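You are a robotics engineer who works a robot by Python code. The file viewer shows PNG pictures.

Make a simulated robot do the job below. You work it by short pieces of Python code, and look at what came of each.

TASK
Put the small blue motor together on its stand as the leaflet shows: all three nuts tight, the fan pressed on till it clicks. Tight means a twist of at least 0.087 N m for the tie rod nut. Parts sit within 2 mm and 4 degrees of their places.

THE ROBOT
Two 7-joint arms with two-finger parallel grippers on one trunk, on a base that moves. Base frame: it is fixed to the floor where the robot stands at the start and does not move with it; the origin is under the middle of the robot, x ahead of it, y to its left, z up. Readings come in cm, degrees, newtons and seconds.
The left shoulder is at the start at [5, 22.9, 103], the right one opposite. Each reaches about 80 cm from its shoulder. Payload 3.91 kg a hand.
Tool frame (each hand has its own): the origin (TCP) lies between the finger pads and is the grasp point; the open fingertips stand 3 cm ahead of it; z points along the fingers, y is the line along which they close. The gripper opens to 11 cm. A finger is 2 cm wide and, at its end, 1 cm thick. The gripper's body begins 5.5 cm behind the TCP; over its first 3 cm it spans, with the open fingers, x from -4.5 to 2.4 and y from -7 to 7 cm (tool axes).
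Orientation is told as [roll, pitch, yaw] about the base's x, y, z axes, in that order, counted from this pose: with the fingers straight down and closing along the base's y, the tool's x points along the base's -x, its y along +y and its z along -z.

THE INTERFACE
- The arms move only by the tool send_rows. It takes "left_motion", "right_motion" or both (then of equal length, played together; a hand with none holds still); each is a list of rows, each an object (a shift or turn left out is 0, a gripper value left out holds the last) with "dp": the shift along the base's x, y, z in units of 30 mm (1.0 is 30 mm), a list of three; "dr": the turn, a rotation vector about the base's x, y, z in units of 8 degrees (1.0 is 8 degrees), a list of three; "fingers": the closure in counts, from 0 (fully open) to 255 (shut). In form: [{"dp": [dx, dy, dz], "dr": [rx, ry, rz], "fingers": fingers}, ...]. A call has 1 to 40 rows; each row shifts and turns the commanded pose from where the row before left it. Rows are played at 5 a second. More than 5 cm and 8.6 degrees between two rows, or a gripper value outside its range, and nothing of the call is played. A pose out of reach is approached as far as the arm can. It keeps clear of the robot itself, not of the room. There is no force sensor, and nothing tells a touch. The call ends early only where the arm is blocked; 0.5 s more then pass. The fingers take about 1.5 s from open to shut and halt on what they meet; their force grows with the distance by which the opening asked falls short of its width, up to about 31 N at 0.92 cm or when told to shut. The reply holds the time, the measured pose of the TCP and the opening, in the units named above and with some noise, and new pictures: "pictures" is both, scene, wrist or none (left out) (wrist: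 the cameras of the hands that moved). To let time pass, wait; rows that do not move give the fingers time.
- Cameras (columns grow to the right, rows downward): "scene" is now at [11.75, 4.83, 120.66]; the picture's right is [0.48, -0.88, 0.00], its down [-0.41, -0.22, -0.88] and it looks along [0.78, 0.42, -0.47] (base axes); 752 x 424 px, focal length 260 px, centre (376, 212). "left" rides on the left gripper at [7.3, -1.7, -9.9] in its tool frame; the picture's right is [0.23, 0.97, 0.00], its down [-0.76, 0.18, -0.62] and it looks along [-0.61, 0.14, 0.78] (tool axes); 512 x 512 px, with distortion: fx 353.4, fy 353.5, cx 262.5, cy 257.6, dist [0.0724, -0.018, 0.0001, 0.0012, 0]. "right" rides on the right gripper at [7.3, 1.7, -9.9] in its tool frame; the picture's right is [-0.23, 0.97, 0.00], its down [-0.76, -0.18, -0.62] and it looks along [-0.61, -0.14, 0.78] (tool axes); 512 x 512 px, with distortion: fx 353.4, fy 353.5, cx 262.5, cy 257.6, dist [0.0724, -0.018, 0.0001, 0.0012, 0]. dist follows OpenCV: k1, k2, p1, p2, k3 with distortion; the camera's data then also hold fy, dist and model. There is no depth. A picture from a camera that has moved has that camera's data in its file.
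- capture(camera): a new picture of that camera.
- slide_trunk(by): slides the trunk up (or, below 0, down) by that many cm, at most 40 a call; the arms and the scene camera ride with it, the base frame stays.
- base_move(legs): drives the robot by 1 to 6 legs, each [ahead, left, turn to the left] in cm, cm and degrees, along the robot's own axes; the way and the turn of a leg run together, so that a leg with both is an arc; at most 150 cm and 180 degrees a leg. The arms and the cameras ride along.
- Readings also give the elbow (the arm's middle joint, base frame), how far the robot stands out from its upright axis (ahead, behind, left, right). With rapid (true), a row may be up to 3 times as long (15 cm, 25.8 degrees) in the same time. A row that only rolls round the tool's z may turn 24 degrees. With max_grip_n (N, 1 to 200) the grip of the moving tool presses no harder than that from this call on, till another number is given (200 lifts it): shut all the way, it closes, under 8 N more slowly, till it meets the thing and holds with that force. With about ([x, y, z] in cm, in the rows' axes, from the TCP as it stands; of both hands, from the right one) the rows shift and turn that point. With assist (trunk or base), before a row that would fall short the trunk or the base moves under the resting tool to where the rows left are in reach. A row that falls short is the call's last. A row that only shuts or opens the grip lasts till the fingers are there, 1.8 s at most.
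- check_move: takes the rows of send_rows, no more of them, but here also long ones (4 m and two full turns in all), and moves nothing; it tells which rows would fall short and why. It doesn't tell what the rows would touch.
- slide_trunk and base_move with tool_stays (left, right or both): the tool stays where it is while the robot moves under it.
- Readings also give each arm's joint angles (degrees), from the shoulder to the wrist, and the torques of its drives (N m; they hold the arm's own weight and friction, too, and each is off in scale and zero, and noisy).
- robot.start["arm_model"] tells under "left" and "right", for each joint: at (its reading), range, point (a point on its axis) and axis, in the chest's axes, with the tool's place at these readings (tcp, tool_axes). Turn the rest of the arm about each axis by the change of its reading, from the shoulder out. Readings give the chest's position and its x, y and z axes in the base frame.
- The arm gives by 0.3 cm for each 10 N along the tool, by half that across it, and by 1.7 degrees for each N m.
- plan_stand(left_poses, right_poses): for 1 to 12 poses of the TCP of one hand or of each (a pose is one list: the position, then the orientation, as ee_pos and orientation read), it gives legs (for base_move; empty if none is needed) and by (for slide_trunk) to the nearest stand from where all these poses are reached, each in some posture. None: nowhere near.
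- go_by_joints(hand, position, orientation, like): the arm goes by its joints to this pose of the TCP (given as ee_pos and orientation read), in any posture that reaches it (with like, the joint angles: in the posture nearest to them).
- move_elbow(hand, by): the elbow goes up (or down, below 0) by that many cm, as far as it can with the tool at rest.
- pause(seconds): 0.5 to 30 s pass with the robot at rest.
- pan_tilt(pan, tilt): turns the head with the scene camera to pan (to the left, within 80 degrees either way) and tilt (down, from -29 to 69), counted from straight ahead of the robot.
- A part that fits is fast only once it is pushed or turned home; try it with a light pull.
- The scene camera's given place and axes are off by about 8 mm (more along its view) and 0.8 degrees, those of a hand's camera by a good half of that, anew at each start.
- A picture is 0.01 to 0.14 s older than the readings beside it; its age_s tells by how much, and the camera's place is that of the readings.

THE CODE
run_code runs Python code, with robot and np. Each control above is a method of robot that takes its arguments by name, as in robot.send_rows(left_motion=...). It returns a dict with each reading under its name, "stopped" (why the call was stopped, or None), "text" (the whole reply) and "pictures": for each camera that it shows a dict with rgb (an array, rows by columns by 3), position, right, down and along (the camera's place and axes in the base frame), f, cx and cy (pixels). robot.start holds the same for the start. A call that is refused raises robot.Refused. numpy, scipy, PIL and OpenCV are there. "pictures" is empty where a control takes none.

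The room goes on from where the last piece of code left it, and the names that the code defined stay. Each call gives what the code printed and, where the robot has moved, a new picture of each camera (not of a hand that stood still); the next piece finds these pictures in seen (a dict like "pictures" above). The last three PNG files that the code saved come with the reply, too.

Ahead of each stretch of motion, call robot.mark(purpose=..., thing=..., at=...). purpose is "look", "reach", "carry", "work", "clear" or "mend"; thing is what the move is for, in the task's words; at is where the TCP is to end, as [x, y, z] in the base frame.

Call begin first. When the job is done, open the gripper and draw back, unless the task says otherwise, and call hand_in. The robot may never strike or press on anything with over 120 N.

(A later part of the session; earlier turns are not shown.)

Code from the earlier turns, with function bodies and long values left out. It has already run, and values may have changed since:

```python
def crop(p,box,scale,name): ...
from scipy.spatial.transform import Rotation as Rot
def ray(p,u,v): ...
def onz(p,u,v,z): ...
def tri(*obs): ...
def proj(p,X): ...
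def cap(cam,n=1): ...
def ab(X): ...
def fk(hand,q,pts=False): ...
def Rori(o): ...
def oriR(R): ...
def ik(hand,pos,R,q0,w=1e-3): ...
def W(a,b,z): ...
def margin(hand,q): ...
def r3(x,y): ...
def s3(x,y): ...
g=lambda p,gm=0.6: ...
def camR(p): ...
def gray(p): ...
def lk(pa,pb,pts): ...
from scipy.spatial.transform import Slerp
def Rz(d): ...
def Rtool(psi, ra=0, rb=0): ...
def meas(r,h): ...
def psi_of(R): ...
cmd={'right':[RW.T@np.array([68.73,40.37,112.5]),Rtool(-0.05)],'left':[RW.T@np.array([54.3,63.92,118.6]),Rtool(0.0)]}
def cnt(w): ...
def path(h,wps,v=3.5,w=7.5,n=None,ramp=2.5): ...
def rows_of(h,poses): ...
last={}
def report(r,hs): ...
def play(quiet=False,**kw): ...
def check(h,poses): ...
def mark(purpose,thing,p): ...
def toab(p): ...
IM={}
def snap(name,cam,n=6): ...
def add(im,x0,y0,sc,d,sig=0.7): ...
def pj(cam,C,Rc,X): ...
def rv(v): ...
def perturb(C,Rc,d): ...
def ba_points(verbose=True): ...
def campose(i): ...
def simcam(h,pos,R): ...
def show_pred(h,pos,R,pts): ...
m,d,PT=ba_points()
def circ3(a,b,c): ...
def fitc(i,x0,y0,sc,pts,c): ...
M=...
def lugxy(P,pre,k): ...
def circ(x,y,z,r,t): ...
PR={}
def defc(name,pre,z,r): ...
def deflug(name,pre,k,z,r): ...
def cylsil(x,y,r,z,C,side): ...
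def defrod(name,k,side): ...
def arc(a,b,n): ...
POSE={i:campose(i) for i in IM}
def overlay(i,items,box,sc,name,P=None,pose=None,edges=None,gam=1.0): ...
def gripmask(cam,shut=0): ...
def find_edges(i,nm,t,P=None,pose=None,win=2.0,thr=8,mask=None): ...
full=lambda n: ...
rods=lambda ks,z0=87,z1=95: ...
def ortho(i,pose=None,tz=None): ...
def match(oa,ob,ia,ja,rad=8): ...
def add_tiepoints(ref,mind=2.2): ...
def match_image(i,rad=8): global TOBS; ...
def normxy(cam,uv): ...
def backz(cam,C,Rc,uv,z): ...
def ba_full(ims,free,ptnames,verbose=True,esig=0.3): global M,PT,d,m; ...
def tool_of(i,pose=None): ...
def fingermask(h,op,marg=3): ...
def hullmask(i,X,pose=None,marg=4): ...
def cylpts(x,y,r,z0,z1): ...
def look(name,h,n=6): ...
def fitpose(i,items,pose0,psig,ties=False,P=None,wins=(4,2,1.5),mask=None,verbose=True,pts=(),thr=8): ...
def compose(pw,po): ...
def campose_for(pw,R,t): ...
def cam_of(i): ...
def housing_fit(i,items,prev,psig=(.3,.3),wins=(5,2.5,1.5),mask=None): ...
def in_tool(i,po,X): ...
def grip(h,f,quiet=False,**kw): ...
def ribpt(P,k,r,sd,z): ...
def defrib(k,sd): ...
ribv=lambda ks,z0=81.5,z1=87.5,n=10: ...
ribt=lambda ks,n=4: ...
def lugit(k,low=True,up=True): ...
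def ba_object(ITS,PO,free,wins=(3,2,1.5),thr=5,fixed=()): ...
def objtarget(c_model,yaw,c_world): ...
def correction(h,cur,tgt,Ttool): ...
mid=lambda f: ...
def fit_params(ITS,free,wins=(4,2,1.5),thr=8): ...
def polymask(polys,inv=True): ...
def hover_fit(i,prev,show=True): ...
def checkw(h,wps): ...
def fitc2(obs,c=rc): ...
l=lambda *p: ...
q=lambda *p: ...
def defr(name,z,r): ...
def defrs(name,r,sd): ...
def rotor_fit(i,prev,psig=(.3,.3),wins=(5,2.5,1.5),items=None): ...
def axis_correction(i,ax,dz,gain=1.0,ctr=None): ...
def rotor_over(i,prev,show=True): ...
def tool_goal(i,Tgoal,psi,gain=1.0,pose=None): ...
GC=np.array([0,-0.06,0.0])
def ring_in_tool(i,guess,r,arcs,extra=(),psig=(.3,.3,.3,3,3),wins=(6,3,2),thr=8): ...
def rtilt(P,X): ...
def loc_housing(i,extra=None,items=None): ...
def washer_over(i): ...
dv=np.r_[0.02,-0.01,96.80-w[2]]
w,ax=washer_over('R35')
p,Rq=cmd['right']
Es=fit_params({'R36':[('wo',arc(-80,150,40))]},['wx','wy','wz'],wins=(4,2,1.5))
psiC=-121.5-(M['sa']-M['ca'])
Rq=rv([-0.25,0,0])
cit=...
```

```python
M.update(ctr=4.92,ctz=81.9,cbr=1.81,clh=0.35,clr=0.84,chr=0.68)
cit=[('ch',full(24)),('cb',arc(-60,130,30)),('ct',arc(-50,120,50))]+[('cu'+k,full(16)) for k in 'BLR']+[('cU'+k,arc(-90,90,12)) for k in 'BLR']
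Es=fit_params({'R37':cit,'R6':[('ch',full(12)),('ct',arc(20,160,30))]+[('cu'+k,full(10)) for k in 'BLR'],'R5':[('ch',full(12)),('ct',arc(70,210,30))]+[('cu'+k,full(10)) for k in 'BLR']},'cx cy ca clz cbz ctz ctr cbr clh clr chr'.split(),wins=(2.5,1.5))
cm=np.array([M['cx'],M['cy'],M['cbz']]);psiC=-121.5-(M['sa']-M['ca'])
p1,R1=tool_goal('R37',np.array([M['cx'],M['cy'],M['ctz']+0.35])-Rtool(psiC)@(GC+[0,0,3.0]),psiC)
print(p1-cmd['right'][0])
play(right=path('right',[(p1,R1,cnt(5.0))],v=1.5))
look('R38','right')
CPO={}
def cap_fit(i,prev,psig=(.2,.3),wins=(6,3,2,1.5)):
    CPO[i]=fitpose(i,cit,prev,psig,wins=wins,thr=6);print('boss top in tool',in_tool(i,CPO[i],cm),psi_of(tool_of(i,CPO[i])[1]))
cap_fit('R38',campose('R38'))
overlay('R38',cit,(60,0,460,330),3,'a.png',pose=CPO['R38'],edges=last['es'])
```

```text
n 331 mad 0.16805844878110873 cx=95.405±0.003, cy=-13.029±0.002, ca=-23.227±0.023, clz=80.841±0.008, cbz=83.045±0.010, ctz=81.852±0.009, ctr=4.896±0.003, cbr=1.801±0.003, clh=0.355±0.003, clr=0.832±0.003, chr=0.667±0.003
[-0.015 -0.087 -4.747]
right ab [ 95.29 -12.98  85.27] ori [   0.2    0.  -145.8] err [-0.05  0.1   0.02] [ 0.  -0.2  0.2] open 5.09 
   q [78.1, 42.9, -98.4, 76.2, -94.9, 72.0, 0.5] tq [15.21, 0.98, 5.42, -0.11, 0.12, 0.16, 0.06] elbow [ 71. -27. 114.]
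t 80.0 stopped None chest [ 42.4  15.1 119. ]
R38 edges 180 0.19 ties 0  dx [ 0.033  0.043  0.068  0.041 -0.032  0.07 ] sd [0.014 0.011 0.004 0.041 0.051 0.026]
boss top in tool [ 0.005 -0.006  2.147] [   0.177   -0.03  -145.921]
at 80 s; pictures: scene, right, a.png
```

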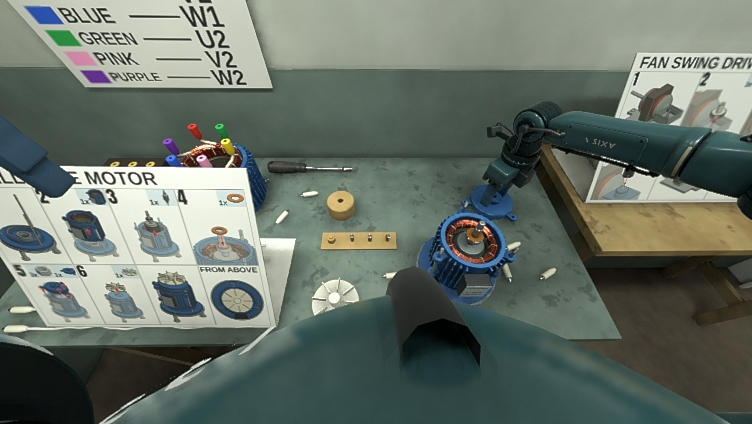

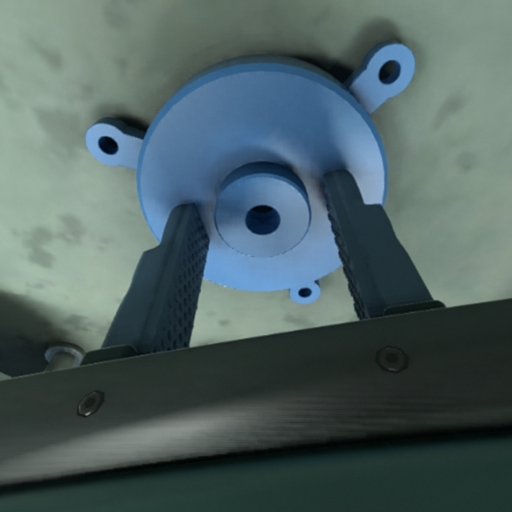

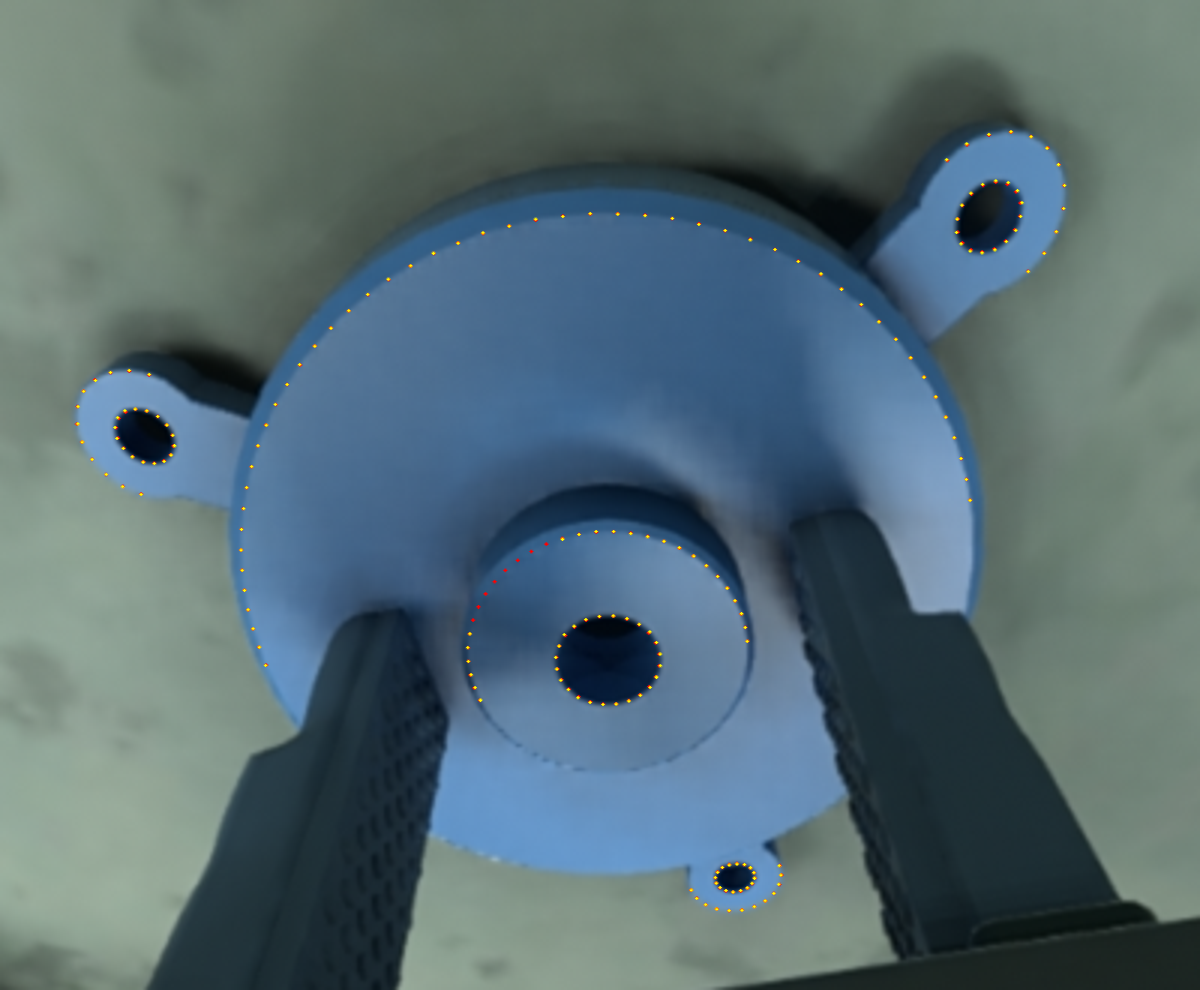

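```python
grip('right',255,quiet=True);print(last['r']['right_opening'])
look('R39','right');cap_fit('R39',CPO['R38'],(.2,.5))
cur=compose(POSE['R39'],CPO['R39'])
tgt=objtarget(cm,M['sa']-M['ca'],[M['hx']-0.04,M['hy'],102.6])
p1,R1=correction('right',cur,tgt,tool_of('R39')[0]);print(p1,psi_of(R1))
p0,R0_=cmd['right']
mid=lambda f:Slerp([0,1],Rot.from_matrix([R0_,R1]))([f]).as_matrix()[0]
mark('carry','end cap',(p1[0],p1[1],100.2))
pth=path('right',[(p0+[0,0,3],R0_),((93,-11.5,100),mid(.25)),((87,-7.5,106.5),mid(.55)),(p1+[1.5,-1,2.3],mid(.97)),(p1+[0,0,1.6],R1),(p1,R1)],v=2.6,ramp=3)
play(right=pth)
look('R40','right');cap_fit('R40',CPO['R39'],(.2,.5))
crop(IM['R40'],(60,0,460,330),3,'a.png')
```

```text
3.79
R39 edges 172 0.2 ties 0  dx [ 0.04  -0.001 -0.015 -0.011 -0.081 -0.04 ] sd [0.016 0.012 0.004 0.044 0.057 0.028]
boss top in tool [ 0.002 -0.027  2.16 ] [   0.088   -0.02  -145.939]
[ 75.776   0.04  104.77 ] [   0.065   -0.171 -121.87 ]
right ab [ 75.71  -0.01 104.59] ori [   0.2   -0.2 -121.7] err [-0.06 -0.05 -0.18] [-0.1 -0.1  0.2] open 3.75 
   q [99.0, 47.2, -89.5, 128.9, -80.8, 91.9, 23.5] tq [11.32, -1.46, 5.58, -2.03, -0.01, 0.01, 0.03] elbow [ 69. -29. 123.]
t 85.3 stopped None chest [ 42.4  15.  118.9]
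R40 edges 166 0.22 ties 0  dx [ 0.001 -0.017  0.011 -0.05  -0.007 -0.005] sd [0.016 0.012 0.005 0.045 0.055 0.029]
boss top in tool [ 0.005 -0.025  2.148] [   0.068   -0.066 -145.939]
at 85 s; pictures: scene, right, a.png
```

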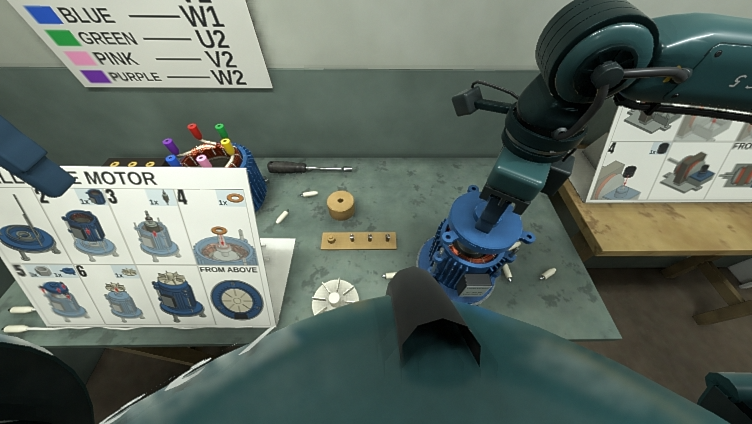

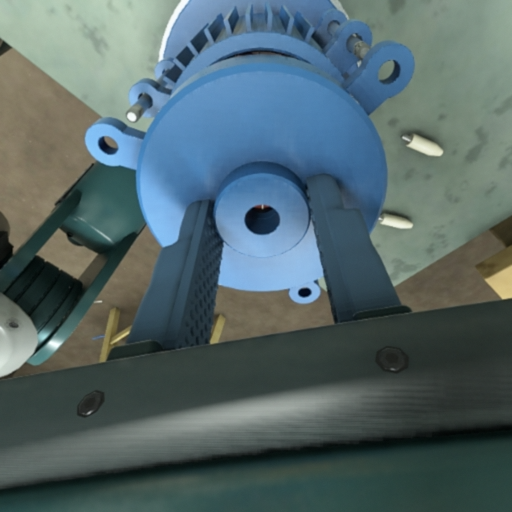

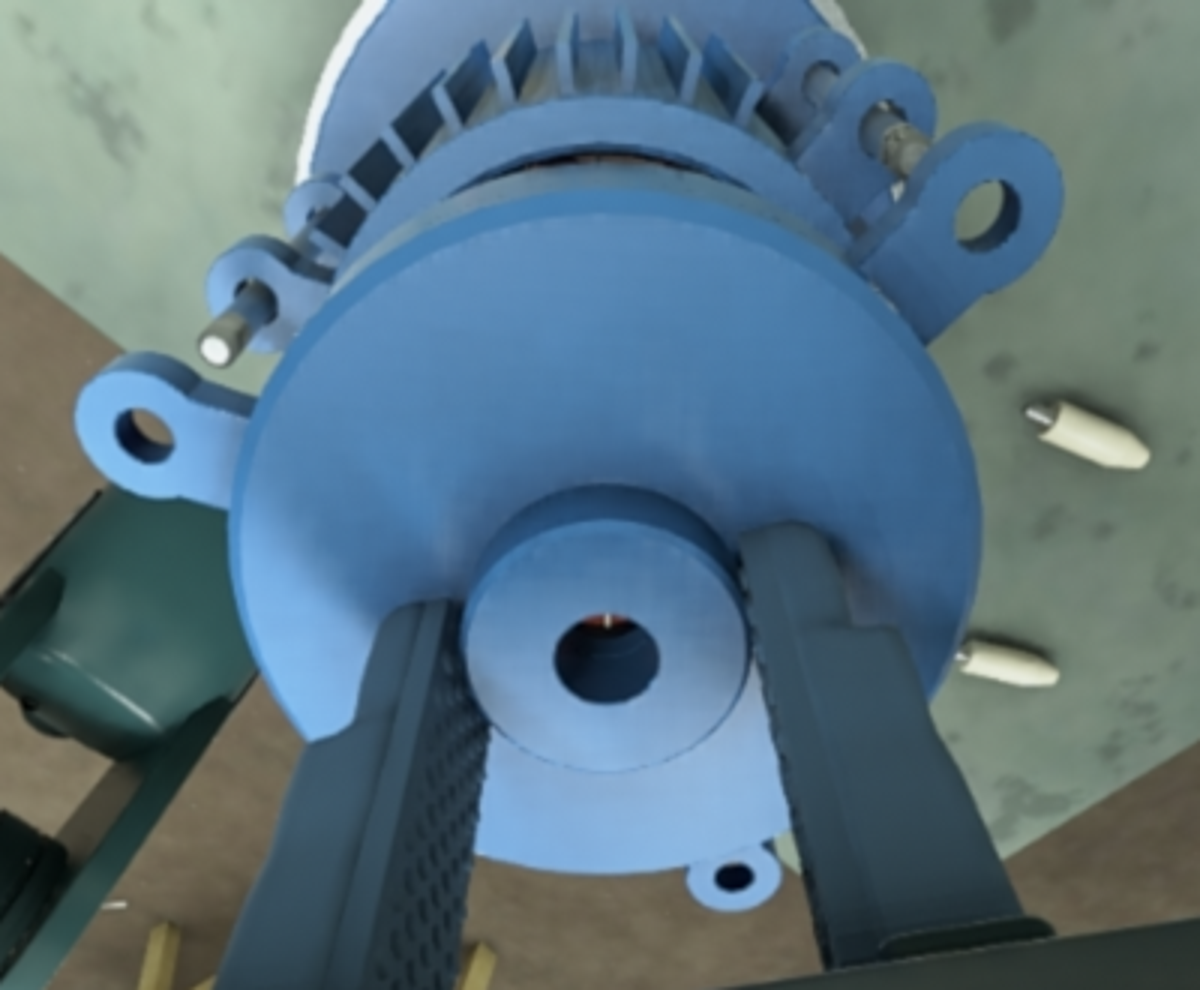

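```python
def capmask(i):
    po=CPO[i];mk=hullmask(i,cylpts(M['cx'],M['cy'],5.2,80.1,81.8),pose=po,marg=2)
    for k in (0,1,-1):
        x,y=lugxy(M,'c',k);mk|=hullmask(i,np.r_[cylpts(x,y,0.84,80.15,80.85),cylpts(M['cx']+(x-M['cx'])*.75,M['cy']+(y-M['cy'])*.75,0.7,80.15,80.85)],pose=po,marg=2)
    return mk
M['tipr']=0.18
for k,nm in ((0,'B'),(1,'L'),(-1,'R')): deflug('tip'+nm,'s',k,'rodz','tipr')
hcap=[('hro',arc(-10,120,70)),('hri',arc(10,100,30)),('hUL',arc(-100,40,14)),('hUB',arc(-40,100,14)),('hLB',arc(-20,100,10)),('edge',np.linspace(-25,25,50)),('fl',arc(0,130,50))]+ribt([2,3,4,5,6,7,8,9,10])+ribv([3,4,5,6,7],88,94,5)
def cap_over(i,show=True):
    mk=IM[i]['mask']|capmask(i)
    POSE[i]=fitpose(i,hcap,campose(i),(.2,.08),wins=(8,5,3,2,1.5),mask=mk);es=last['es']
    R,t=compose(POSE[i],CPO[i]);b=R@cm+t
    print('boss top',b,'vs housing',b[:2]-[M['hx'],M['hy']],'rot',Rot.from_matrix(R@Rz(M['ca']-M['sa'])).as_rotvec(degrees=True))
    for k,nm in ((0,'B'),(1,'L'),(-1,'R')): print(nm,'lug bottom - rod tip',R@np.r_[lugxy(M,'c',k),M['clz']-0.65]+t-np.r_[lugxy(M,'s',k),M['rodz']])
    if show: overlay(i,[('tipL',full(10)),('tipB',full(10))],(80,0,430,200),3.6,'a.png',edges=es)
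    return R,t
cur=cap_over('R40')
# cross-check of the rod tips against earlier close views
for i in ('R20','R24','R27','R28','R36'):
    o=[]
    for nm in 'BLR':
        e=find_edges(i,'tip'+nm,full(16),win=2.5,thr=10)
        if len(e['t'])>9:
            A_=np.c_[e['n'],np.sign(((e['uv']-e['uv'].mean(0))*e['n']).sum(1))];sol=np.linalg.lstsq(A_,e['off'],rcond=None)[0]
            c=np.r_[lugxy(M,'s',{'B':0,'L':1,'R':-1}[nm]),M['rodz']];uv=pj('right',*POSE[i],c)[0]
            o.append((nm,(backz('right',*POSE[i],uv+sol[:2],M['rodz'])[0]-c)[:2].round(3).tolist()))
    print(i,o)
```

```text
R40 edges 228 0.38 ties 0  dx [-0.027 -0.001 -0.118 -0.096  0.094  0.085] sd [0.012 0.013 0.014 0.04  0.032 0.032]
boss top [ 75.882   0.127 102.545] vs housing [-0.046 -0.023] rot [-0.229  0.043 -0.143]
B lug bottom - rod tip [-0.002 -0.067  2.981]
L lug bottom - rod tip [ 0.012 -0.044  2.965]
R lug bottom - rod tip [-0.017 -0.044  3.012]
R20 [('L', [-0.031, -0.016]), ('R', [-0.025, -0.05])]
R24 [('B', [0.004, -0.025]), ('L', [-0.038, -0.012])]
R27 [('B', [-0.004, -0.029]), ('L', [-0.049, -0.018])]
R28 [('B', [0.003, -0.022]), ('L', [-0.038, -0.02]), ('R', [-0.029, -0.052])]
R36 [('B', [0.0, -0.01]), ('L', [-0.039, -0.008]), ('R', [-0.032, -0.048])]
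at 85 s; pictures: a.png
```

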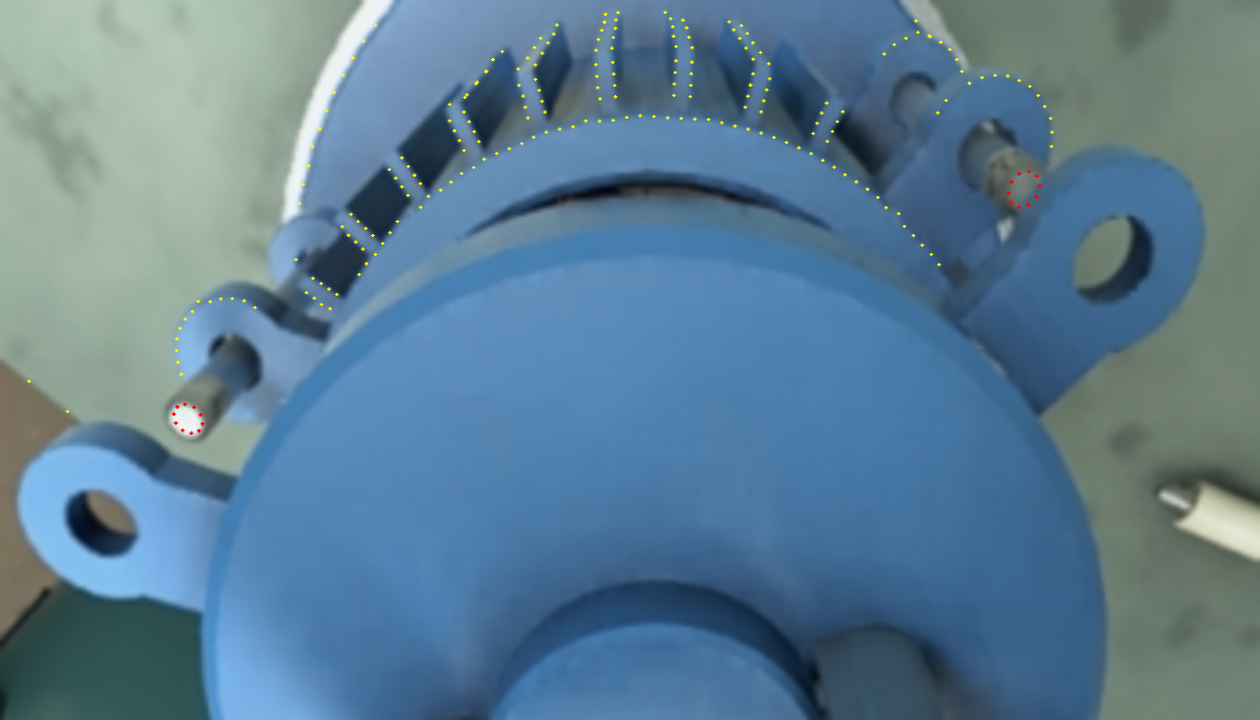

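```python
M['rodz']=96.78
tgt=objtarget(cm,M['sa']-M['ca'],[75.895,0.16,99.95])
p1,R1=correction('right',cur,tgt,tool_of('R40')[0]);p=cmd['right'][0];dv=p1-p;print(dv)
play(right=[(p+dv*[1,1,f],R1,None) for f in (0.05,0.2,0.38,0.56,0.74,0.9,1)])
look('R41','right');cap_fit('R41',CPO['R40'],(.2,.5));cur=cap_over('R41')
```

```text
[ 0.012  0.025 -2.595]
right ab [ 75.85   0.08 102.12] ori [   0.     0.2 -121.7] err [ 0.07  0.02 -0.05] [ 0.1 -0.1  0. ] open 3.75 
   q [95.8, 47.6, -91.6, 129.6, -85.2, 89.4, 23.5] tq [11.53, -0.58, 5.87, -1.13, -0.01, 0.09, 0.03] elbow [ 70. -29. 121.]
t 86.9 stopped None chest [ 42.4  15.1 118.9]
R41 edges 166 0.22 ties 0  dx [-0.012  0.015 -0.006  0.051  0.052 -0.001] sd [0.016 0.013 0.005 0.049 0.056 0.029]
boss top in tool [ 0.004 -0.026  2.155] [   0.119   -0.027 -145.906]
R41 edges 203 0.3 ties 0  dx [ 0.028  0.011 -0.13  -0.027 -0.072 -0.003] sd [0.009 0.01  0.013 0.034 0.027 0.032]
boss top [75.874  0.148 99.913] vs housing [-0.053 -0.002] rot [ 0.357  0.129 -0.185]
B lug bottom - rod tip [-0.014 -0.021  0.265]
L lug bottom - rod tip [0.005 0.008 0.32 ]
R lug bottom - rod tip [-0.033  0.008  0.248]
at 87 s; pictures: scene, right, a.png
```

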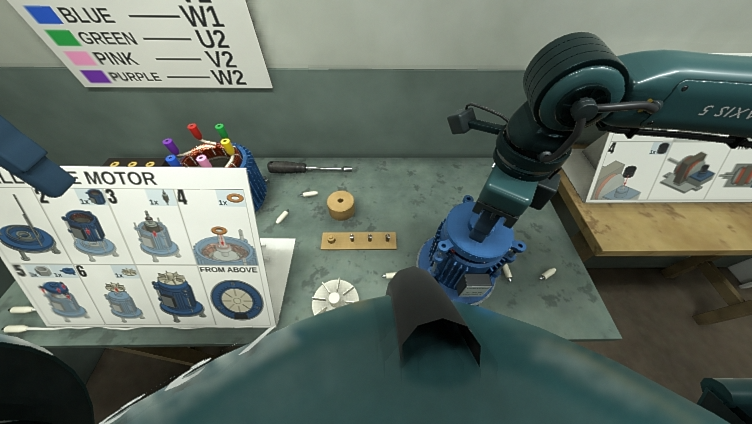

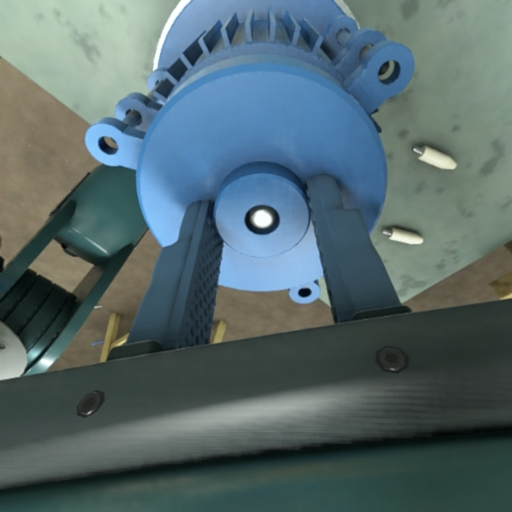

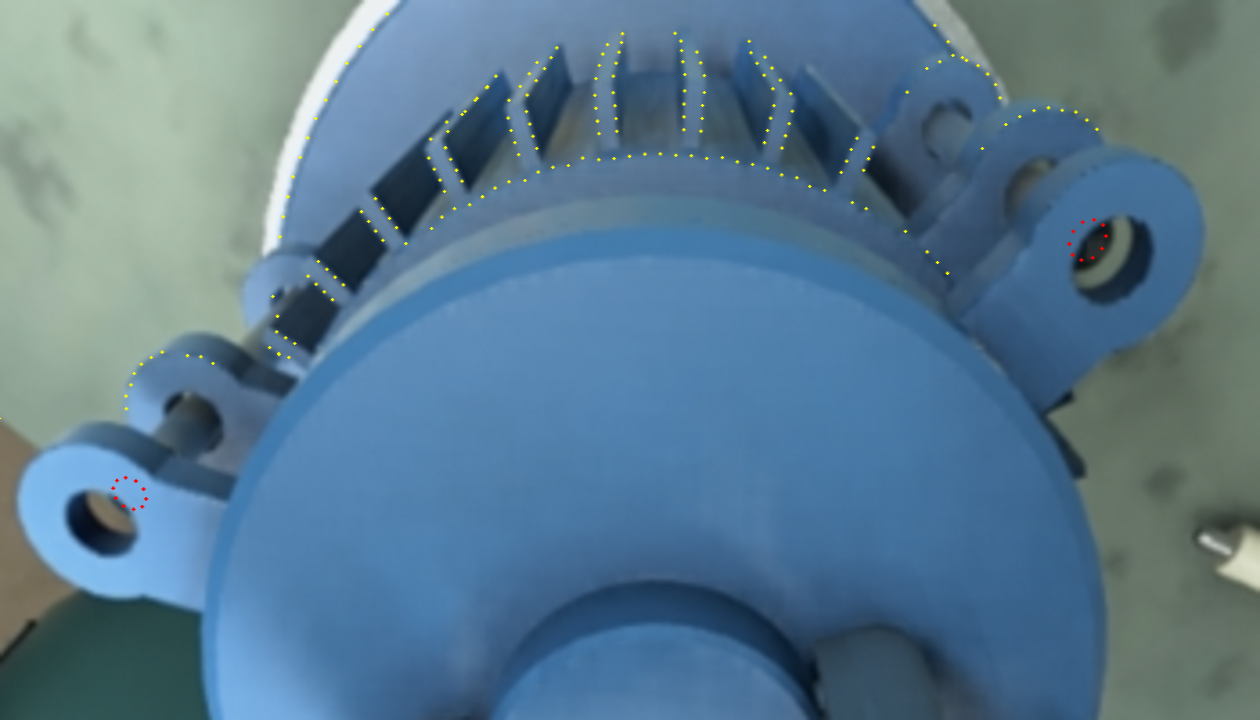

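```python
p,Rq=cmd['right'];Rq=rv([-0.15,-0.05,0.15])@Rq;dv=np.array([0.02,0.005,0])
play(right=[(p+dv+[0,0,-z],Rq,None) for z in (0.1,0.3,0.55,0.8,1.0)])
hcap=[x for x in hcap if x[0] not in('hri',)]
look('R42','right');cap_fit('R42',CPO['R41'],(.2,.5));cur=cap_over('R42',show=False)
b=cur[0]@cm+cur[1]
if abs(b[2]-98.91)<0.15:
    p,Rq=cmd['right'];dv=np.r_[0.6*(np.array([75.9,0.16])-b[:2]),0]
    play(right=[(p+dv+[0,0,-z],Rq,None) for z in (0.2,0.45,0.7,0.95,1.2,1.35)])
    look('R43','right');cap_fit('R43',CPO['R42'],(.2,.5));cur=cap_over('R43')
```

```text
right ab [ 75.88   0.08 101.23] ori [  -0.1    0.2 -121.7] err [0.07 0.02 0.06] [ 0.3  0.  -0.1] open 3.75 
   q [95.7, 47.6, -93.5, 129.6, -86.6, 87.8, 23.4] tq [10.69, -1.12, 5.91, -1.23, -0.02, 0.15, 0.13] elbow [ 70. -29. 121.]
t 88.2 stopped None chest [ 42.4  15.1 119. ]
R42 edges 166 0.34 ties 0  dx [-0.006 -0.02  -0.001 -0.08   0.013  0.033] sd [0.018 0.015 0.005 0.06  0.064 0.033]
boss top in tool [ 0.003 -0.024  2.154] [   0.13    -0.111 -145.925]
R42 edges 187 0.25 ties 0  dx [ 0.055 -0.002 -0.049 -0.041 -0.007 -0.053] sd [0.008 0.009 0.012 0.032 0.026 0.03 ]
boss top [75.926  0.121 98.915] vs housing [-0.001 -0.029] rot [ 0.491  0.068 -0.086]
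B lug bottom - rod tip [ 0.041 -0.03  -0.726]
L lug bottom - rod tip [ 0.05  -0.017 -0.667]
R lug bottom - rod tip [ 0.032 -0.017 -0.766]
right ab [ 75.69   0.03 100.52] ori [   0.2    0.3 -121.8] err [-0.1  -0.06  0.7 ] [ 0.3 -0.3 -0.2] open 3.75 
   q [94.7, 47.4, -94.0, 129.7, -88.0, 87.4, 23.7] tq [5.99, -2.51, 2.13, -0.8, -0.27, -0.89, 0.05] elbow [ 70. -30. 121.]
t 89.7 stopped None chest [ 42.3  15.  118.8]
R43 edges 164 0.32 ties 0  dx [ 0.022  0.088  0.01   0.359 -0.082 -0.029] sd [0.019 0.015 0.006 0.057 0.067 0.038]
boss top in tool [ 0.005 -0.025  2.155] [   0.133    0.257 -145.95 ]
R43 edges 171 0.23 ties 0  dx [ 0.042 -0.136 -0.084  0.075 -0.065 -0.063] sd [0.008 0.009 0.012 0.036 0.026 0.031]
boss top [75.88   0.123 98.247] vs housing [-0.048 -0.027] rot [ 0.1    0.039 -0.104]
B lug bottom - rod tip [-0.004 -0.05  -1.391]
L lug bottom - rod tip [ 0.007 -0.033 -1.375]
R lug bottom - rod tip [-0.014 -0.033 -1.396]
at 90 s; pictures: scene, right, a.png
```

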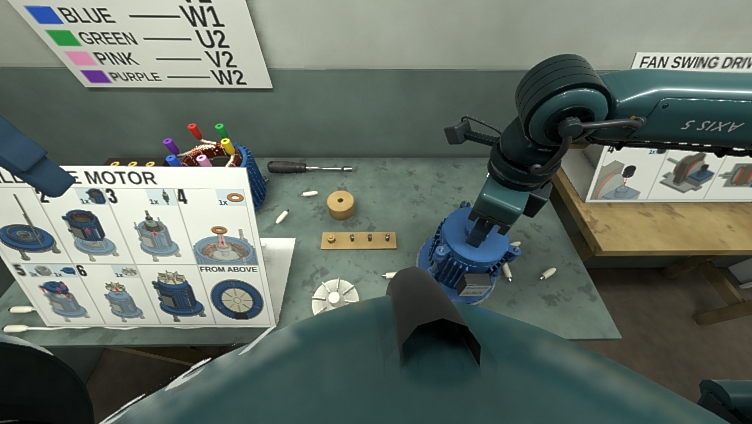

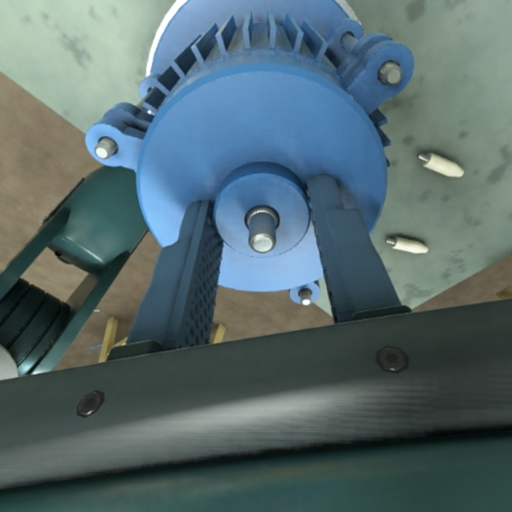

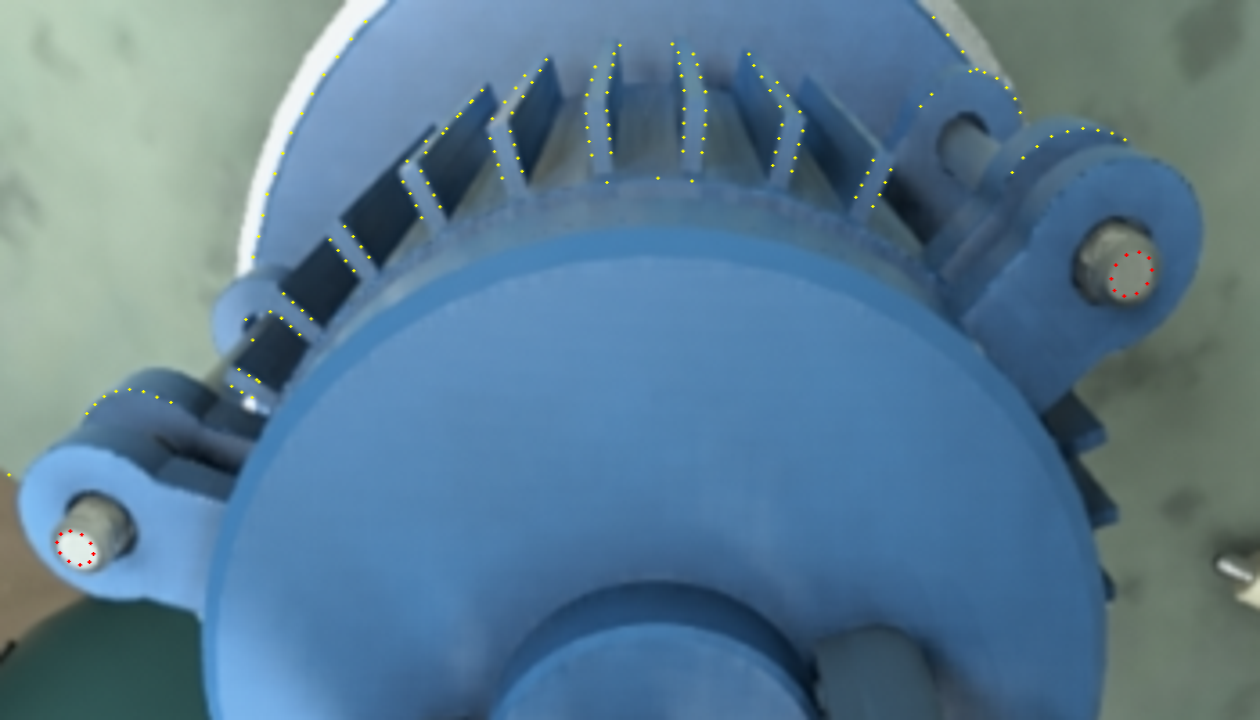

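```python
M.update(clb=80.1,csz=80.1,csr=5.2,cs2=81.5)
deflug('cUbL','c',1,'clb','clr');deflug('cUbB','c',0,'clb','clr');defc('cs','c','csz','csr');defc('cs2','c','cs2','csr')
sv={i:POSE[i] for i in ('R38','R40')}
for i in sv: POSE[i]=CPO[i]
Es=fit_params({'R40':[('cUbL',arc(-110,-40,14))],'R38':[('cUbL',arc(-110,-40,14))]},['clb'],wins=(3,2),thr=5)
Es2=fit_params({'R38':[('cs',arc(-5,45,20)),('cs2',arc(-20,60,20)),('cs2',arc(100,125,8))],'R40':[('cs2',arc(-20,60,20)),('cs2',arc(-80,-50,10)),('cs2',arc(100,125,8))],'R37':[('cs',arc(-5,45,20))]},['csz','csr','cs2'],wins=(3,2),thr=5)
overlay('R38',[('cs',arc(-30,80,60)),('cs2',arc(-30,80,60)),('cUbL',arc(-110,-40,14))],(70,30,330,170),5,'a.png',gam=0.7)
for i in sv: POSE[i]=sv[i]
b=cur[0]@cm+cur[1];print('lug bottom above rim',b[2]-(M['cbz']-M['clb'])-M['hz'],'side bottom above rim',b[2]-(M['cbz']-M['csz'])-M['hz'])
crop(g(IM['R6'],0.7),(225,235,345,345),8,'b.png')
crop(g(IM['R43'],0.8),(80,0,340,130),5,'c.png')
```

```text
n 29 mad 0.23069146114393457 clb=80.046±0.008
n 80 mad 0.761056440743005 csz=79.977±0.043, csr=5.213±0.004, cs2=81.318±0.014
lug bottom above rim 0.08691462159769969 side bottom above rim 0.01710365956922999
at 90 s; pictures: a.png, b.png, c.png
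```

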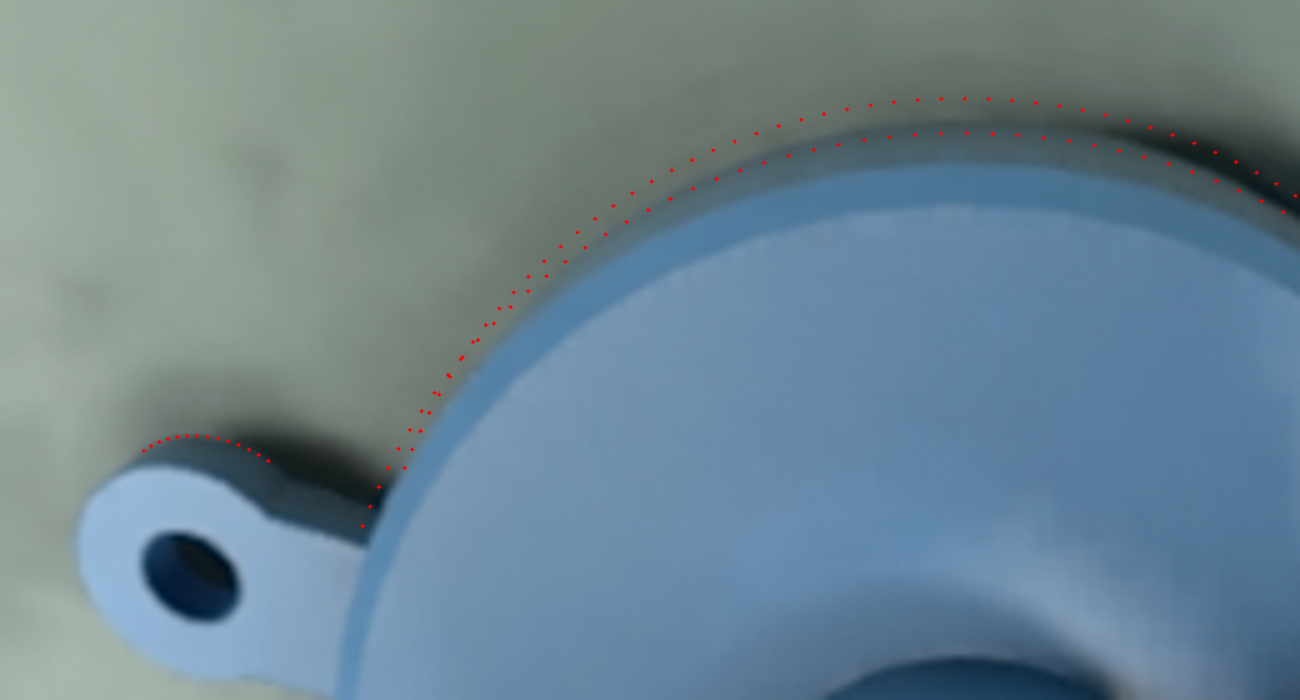

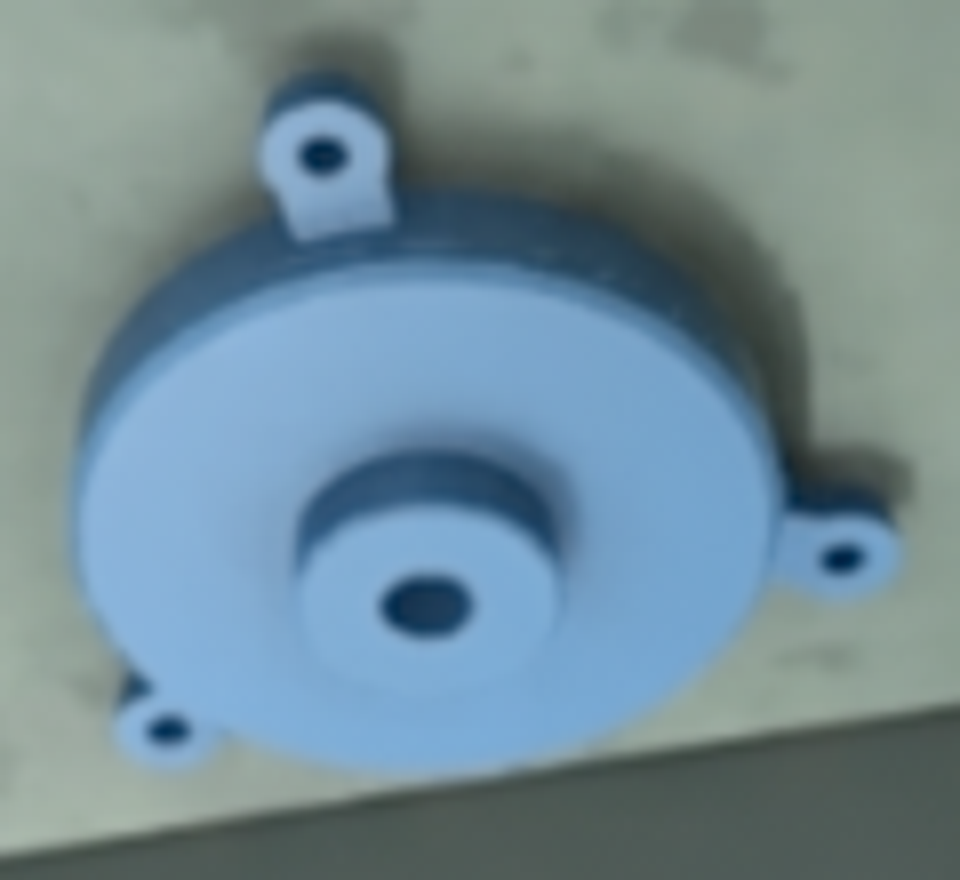

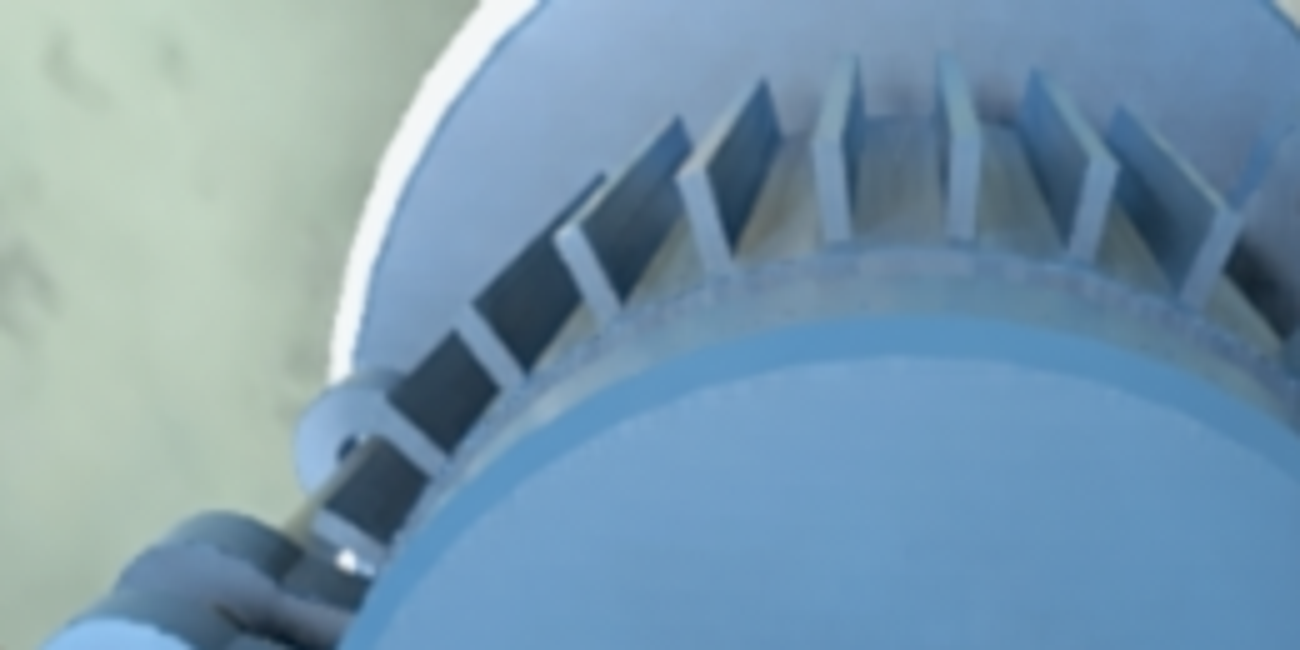

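```python
mark('work','end cap',cmd['right'][0])
p,Rq=cmd['right']
play(right=[(p+[0,0,-z],Rq,None) for z in (0.25,0.5)])
look('R44','right');cap_fit('R44',CPO['R43'],(.2,.5));cur=cap_over('R44',show=False)
```

```text
right ab [ 75.79   0.16 100.42] ori [   0.2    0.4 -121.8] err [0.   0.07 1.1 ] [ 0.3 -0.3 -0.2] open 3.75 
   q [94.5, 47.4, -94.1, 129.5, -88.2, 87.3, 23.6] tq [3.84, -2.24, -0.03, -0.76, -0.19, -1.0, 0.01] elbow [ 70. -29. 120.]
t 90.4 stopped None chest [ 42.2  15.  119. ]
R44 edges 158 0.32 ties 0  dx [ 0.007 -0.069  0.061  0.04  -0.06   0.047] sd [0.019 0.014 0.005 0.055 0.069 0.037]
boss top in tool [-0.021 -0.025  2.059] [   0.124    0.301 -146.024]
R44 edges 165 0.21 ties 0  dx [-0.051 -0.072 -0.03   0.094 -0.045 -0.024] sd [0.008 0.009 0.012 0.035 0.025 0.03 ]
boss top [75.877  0.125 98.235] vs housing [-0.05  -0.024] rot [ 0.1    0.057 -0.124]
B lug bottom - rod tip [-0.007 -0.05  -1.406]
L lug bottom - rod tip [ 0.005 -0.03  -1.387]
R lug bottom - rod tip [-0.02  -0.03  -1.407]
at 90 s; pictures: scene
```

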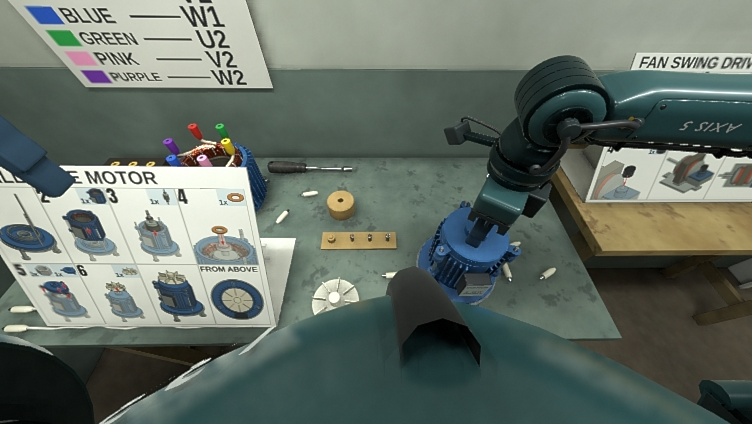

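```python
crop(IM['R31'],(325,190,500,305),7,'a.png')
crop(IM['L20'],(190,225,375,290),7,'b.png')
crop(IM['S3'],(238,98,355,132),11,'c.png')
print(backz('left',*POSE['L20'],np.array([(344,845),(412,853),(668,898),(927,945)])/3.5+[100,0],80.8))
```

```text
[[106.693  22.772  80.8  ]
 [106.5    25.326  80.8  ]
 [106.466  35.403  80.8  ]
 [106.508  46.146  80.8  ]]
at 90 s; pictures: a.png, b.png, c.png
```

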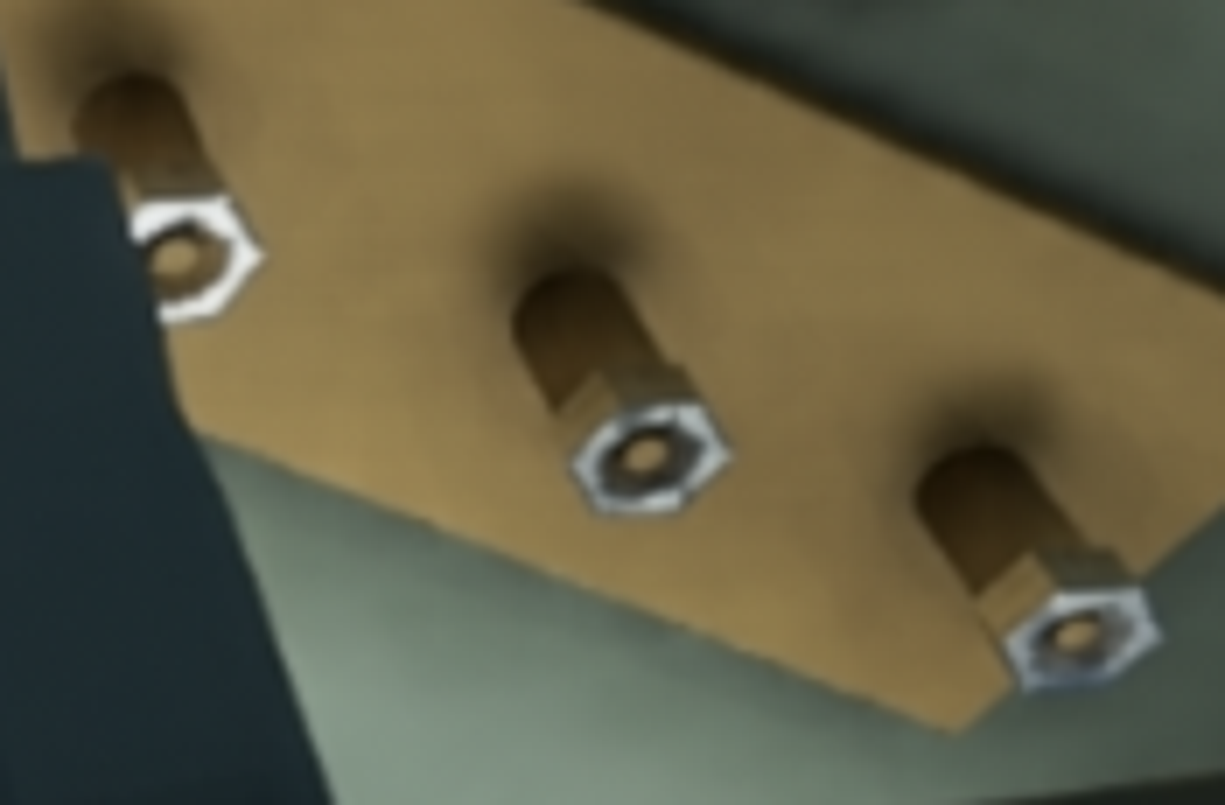

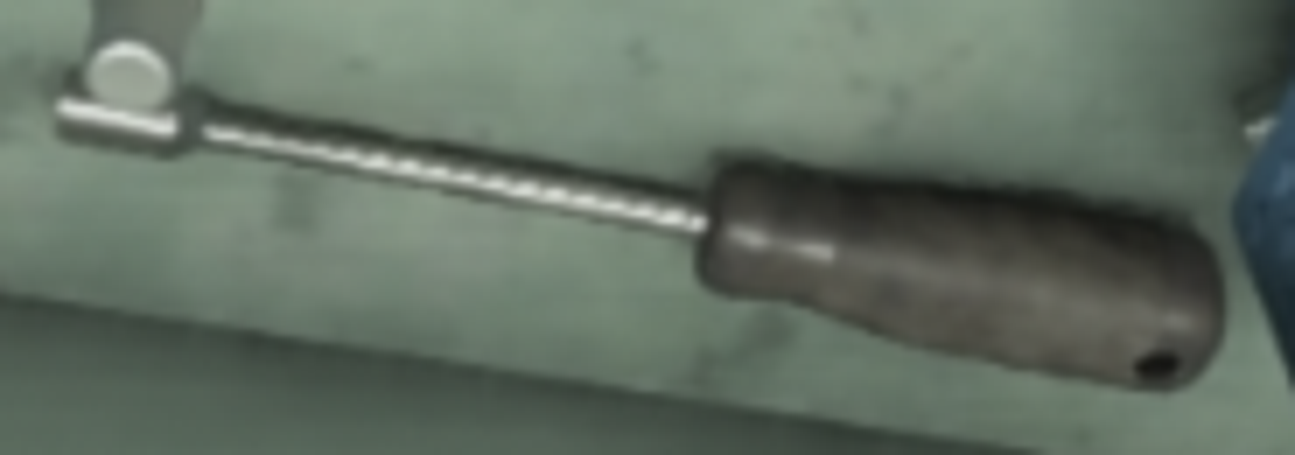

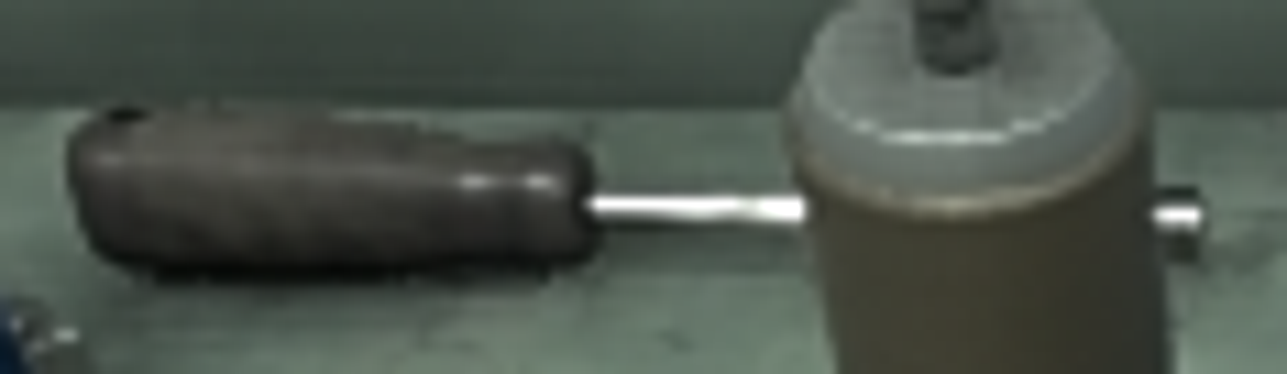

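```python
def hexpts(x,y,z,af,yaw,t):
    """t in [0,6): side index + fraction; yaw = direction of a flat's normal (deg)"""
    k=np.floor(t);f=t-k;a=np.radians(yaw+60*k);s_=(f-0.5)*af/np.sqrt(3)
    return np.c_[x+af/2*np.cos(a)-s_*np.sin(a),y+af/2*np.sin(a)+s_*np.cos(a),np.full(len(t),z)]
HT=np.array([k+f for k in range(6) for f in (0.25,0.42,0.58,0.75)])
POSE['R31']=fitpose('R31',[('bk',full(60))],campose('R31'),(.12,.07),ties=True,wins=(6,3,2),pts=[(PT['rkBL'],(237.5,106)),(PT['rkFL'],(204,189.5))])
cor={'n3':[(263,257),(228,197),(200,318)],'n2':[(733,455),(700,404),(625,412),(572,465),(603,514),(683,510)],'n1':[(1160,635),(1140,588),(1060,592),(1003,645),(1025,690),(1110,682)]}
M.update(nz=82.1,naf=1.0,nb=81.6)
for n in ('n1','n2','n3'):
    X=backz('right',*POSE['R31'],np.array(cor[n])/7+[325,190],82.1)[:,:2]-PT[n][:2]
    if n!='n3': X-=X.mean(0)
    an=np.degrees(np.angle(np.exp(6j*np.arctan2(X[:,1],X[:,0])).mean())/6)+30;print(n,np.hypot(*X.T).round(2),an)
    M[n+'x'],M[n+'y'],M[n+'a']=PT[n][0],PT[n][1],an
    PR[n]=(lambda n:lambda P,t,C:hexpts(P[n+'x'],P[n+'y'],P['nz'],P['naf'],P[n+'a'],t))(n)
nit=lambda ns:[(n,HT) for n in ns]
Es=fit_params({'R31':nit(['n1','n2']),'R29':nit(['n1','n2']),'R21':nit(['n1','n2','n3']),'L20':nit(['n1','n2','n3']),'R3':nit(['n1','n2','n3'])},'n1x n1y n1a n2x n2y n2a n3x n3y n3a nz naf'.split(),wins=(2,1.2,1.0),thr=15)
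for n in ('n1','n2','n3'): PR[n+'b']=(lambda n:lambda P,t,C:hexpts(P[n+'x'],P[n+'y'],P['nb'],P['naf'],P[n+'a'],t))(n)
overlay('R31',nit(['n1','n2','n3'])+[('n2b',HT),('n1b',HT)],(325,190,500,305),7,'a.png')
```

```text
R31 edges 17 0.11 ties 2 0.6 dx [-0.681 -0.064 -0.076  0.026  2.021  1.227] sd [0.069 0.026 0.031 0.076 0.22  0.115]
n1 [0.58 0.57 0.61 0.6  0.59 0.6 ] 32.02390802323857
n2 [0.58 0.55 0.56 0.58 0.55 0.6 ] 31.782473969035763
n3 [0.59 0.31 0.78] 8.962177656363405
n 277 mad 0.3035825025365756 n1x=84.107±0.005, n1y=13.327±0.008, n1a=31.366±0.904, n2x=84.029±0.005, n2y=17.321±0.006, n2a=31.366±0.925, n3x=83.965±0.006, n3y=21.310±0.006, n3a=12.171±2.057, nz=82.142±0.007, naf=1.001±0.005
at 90 s; pictures: a.png
```

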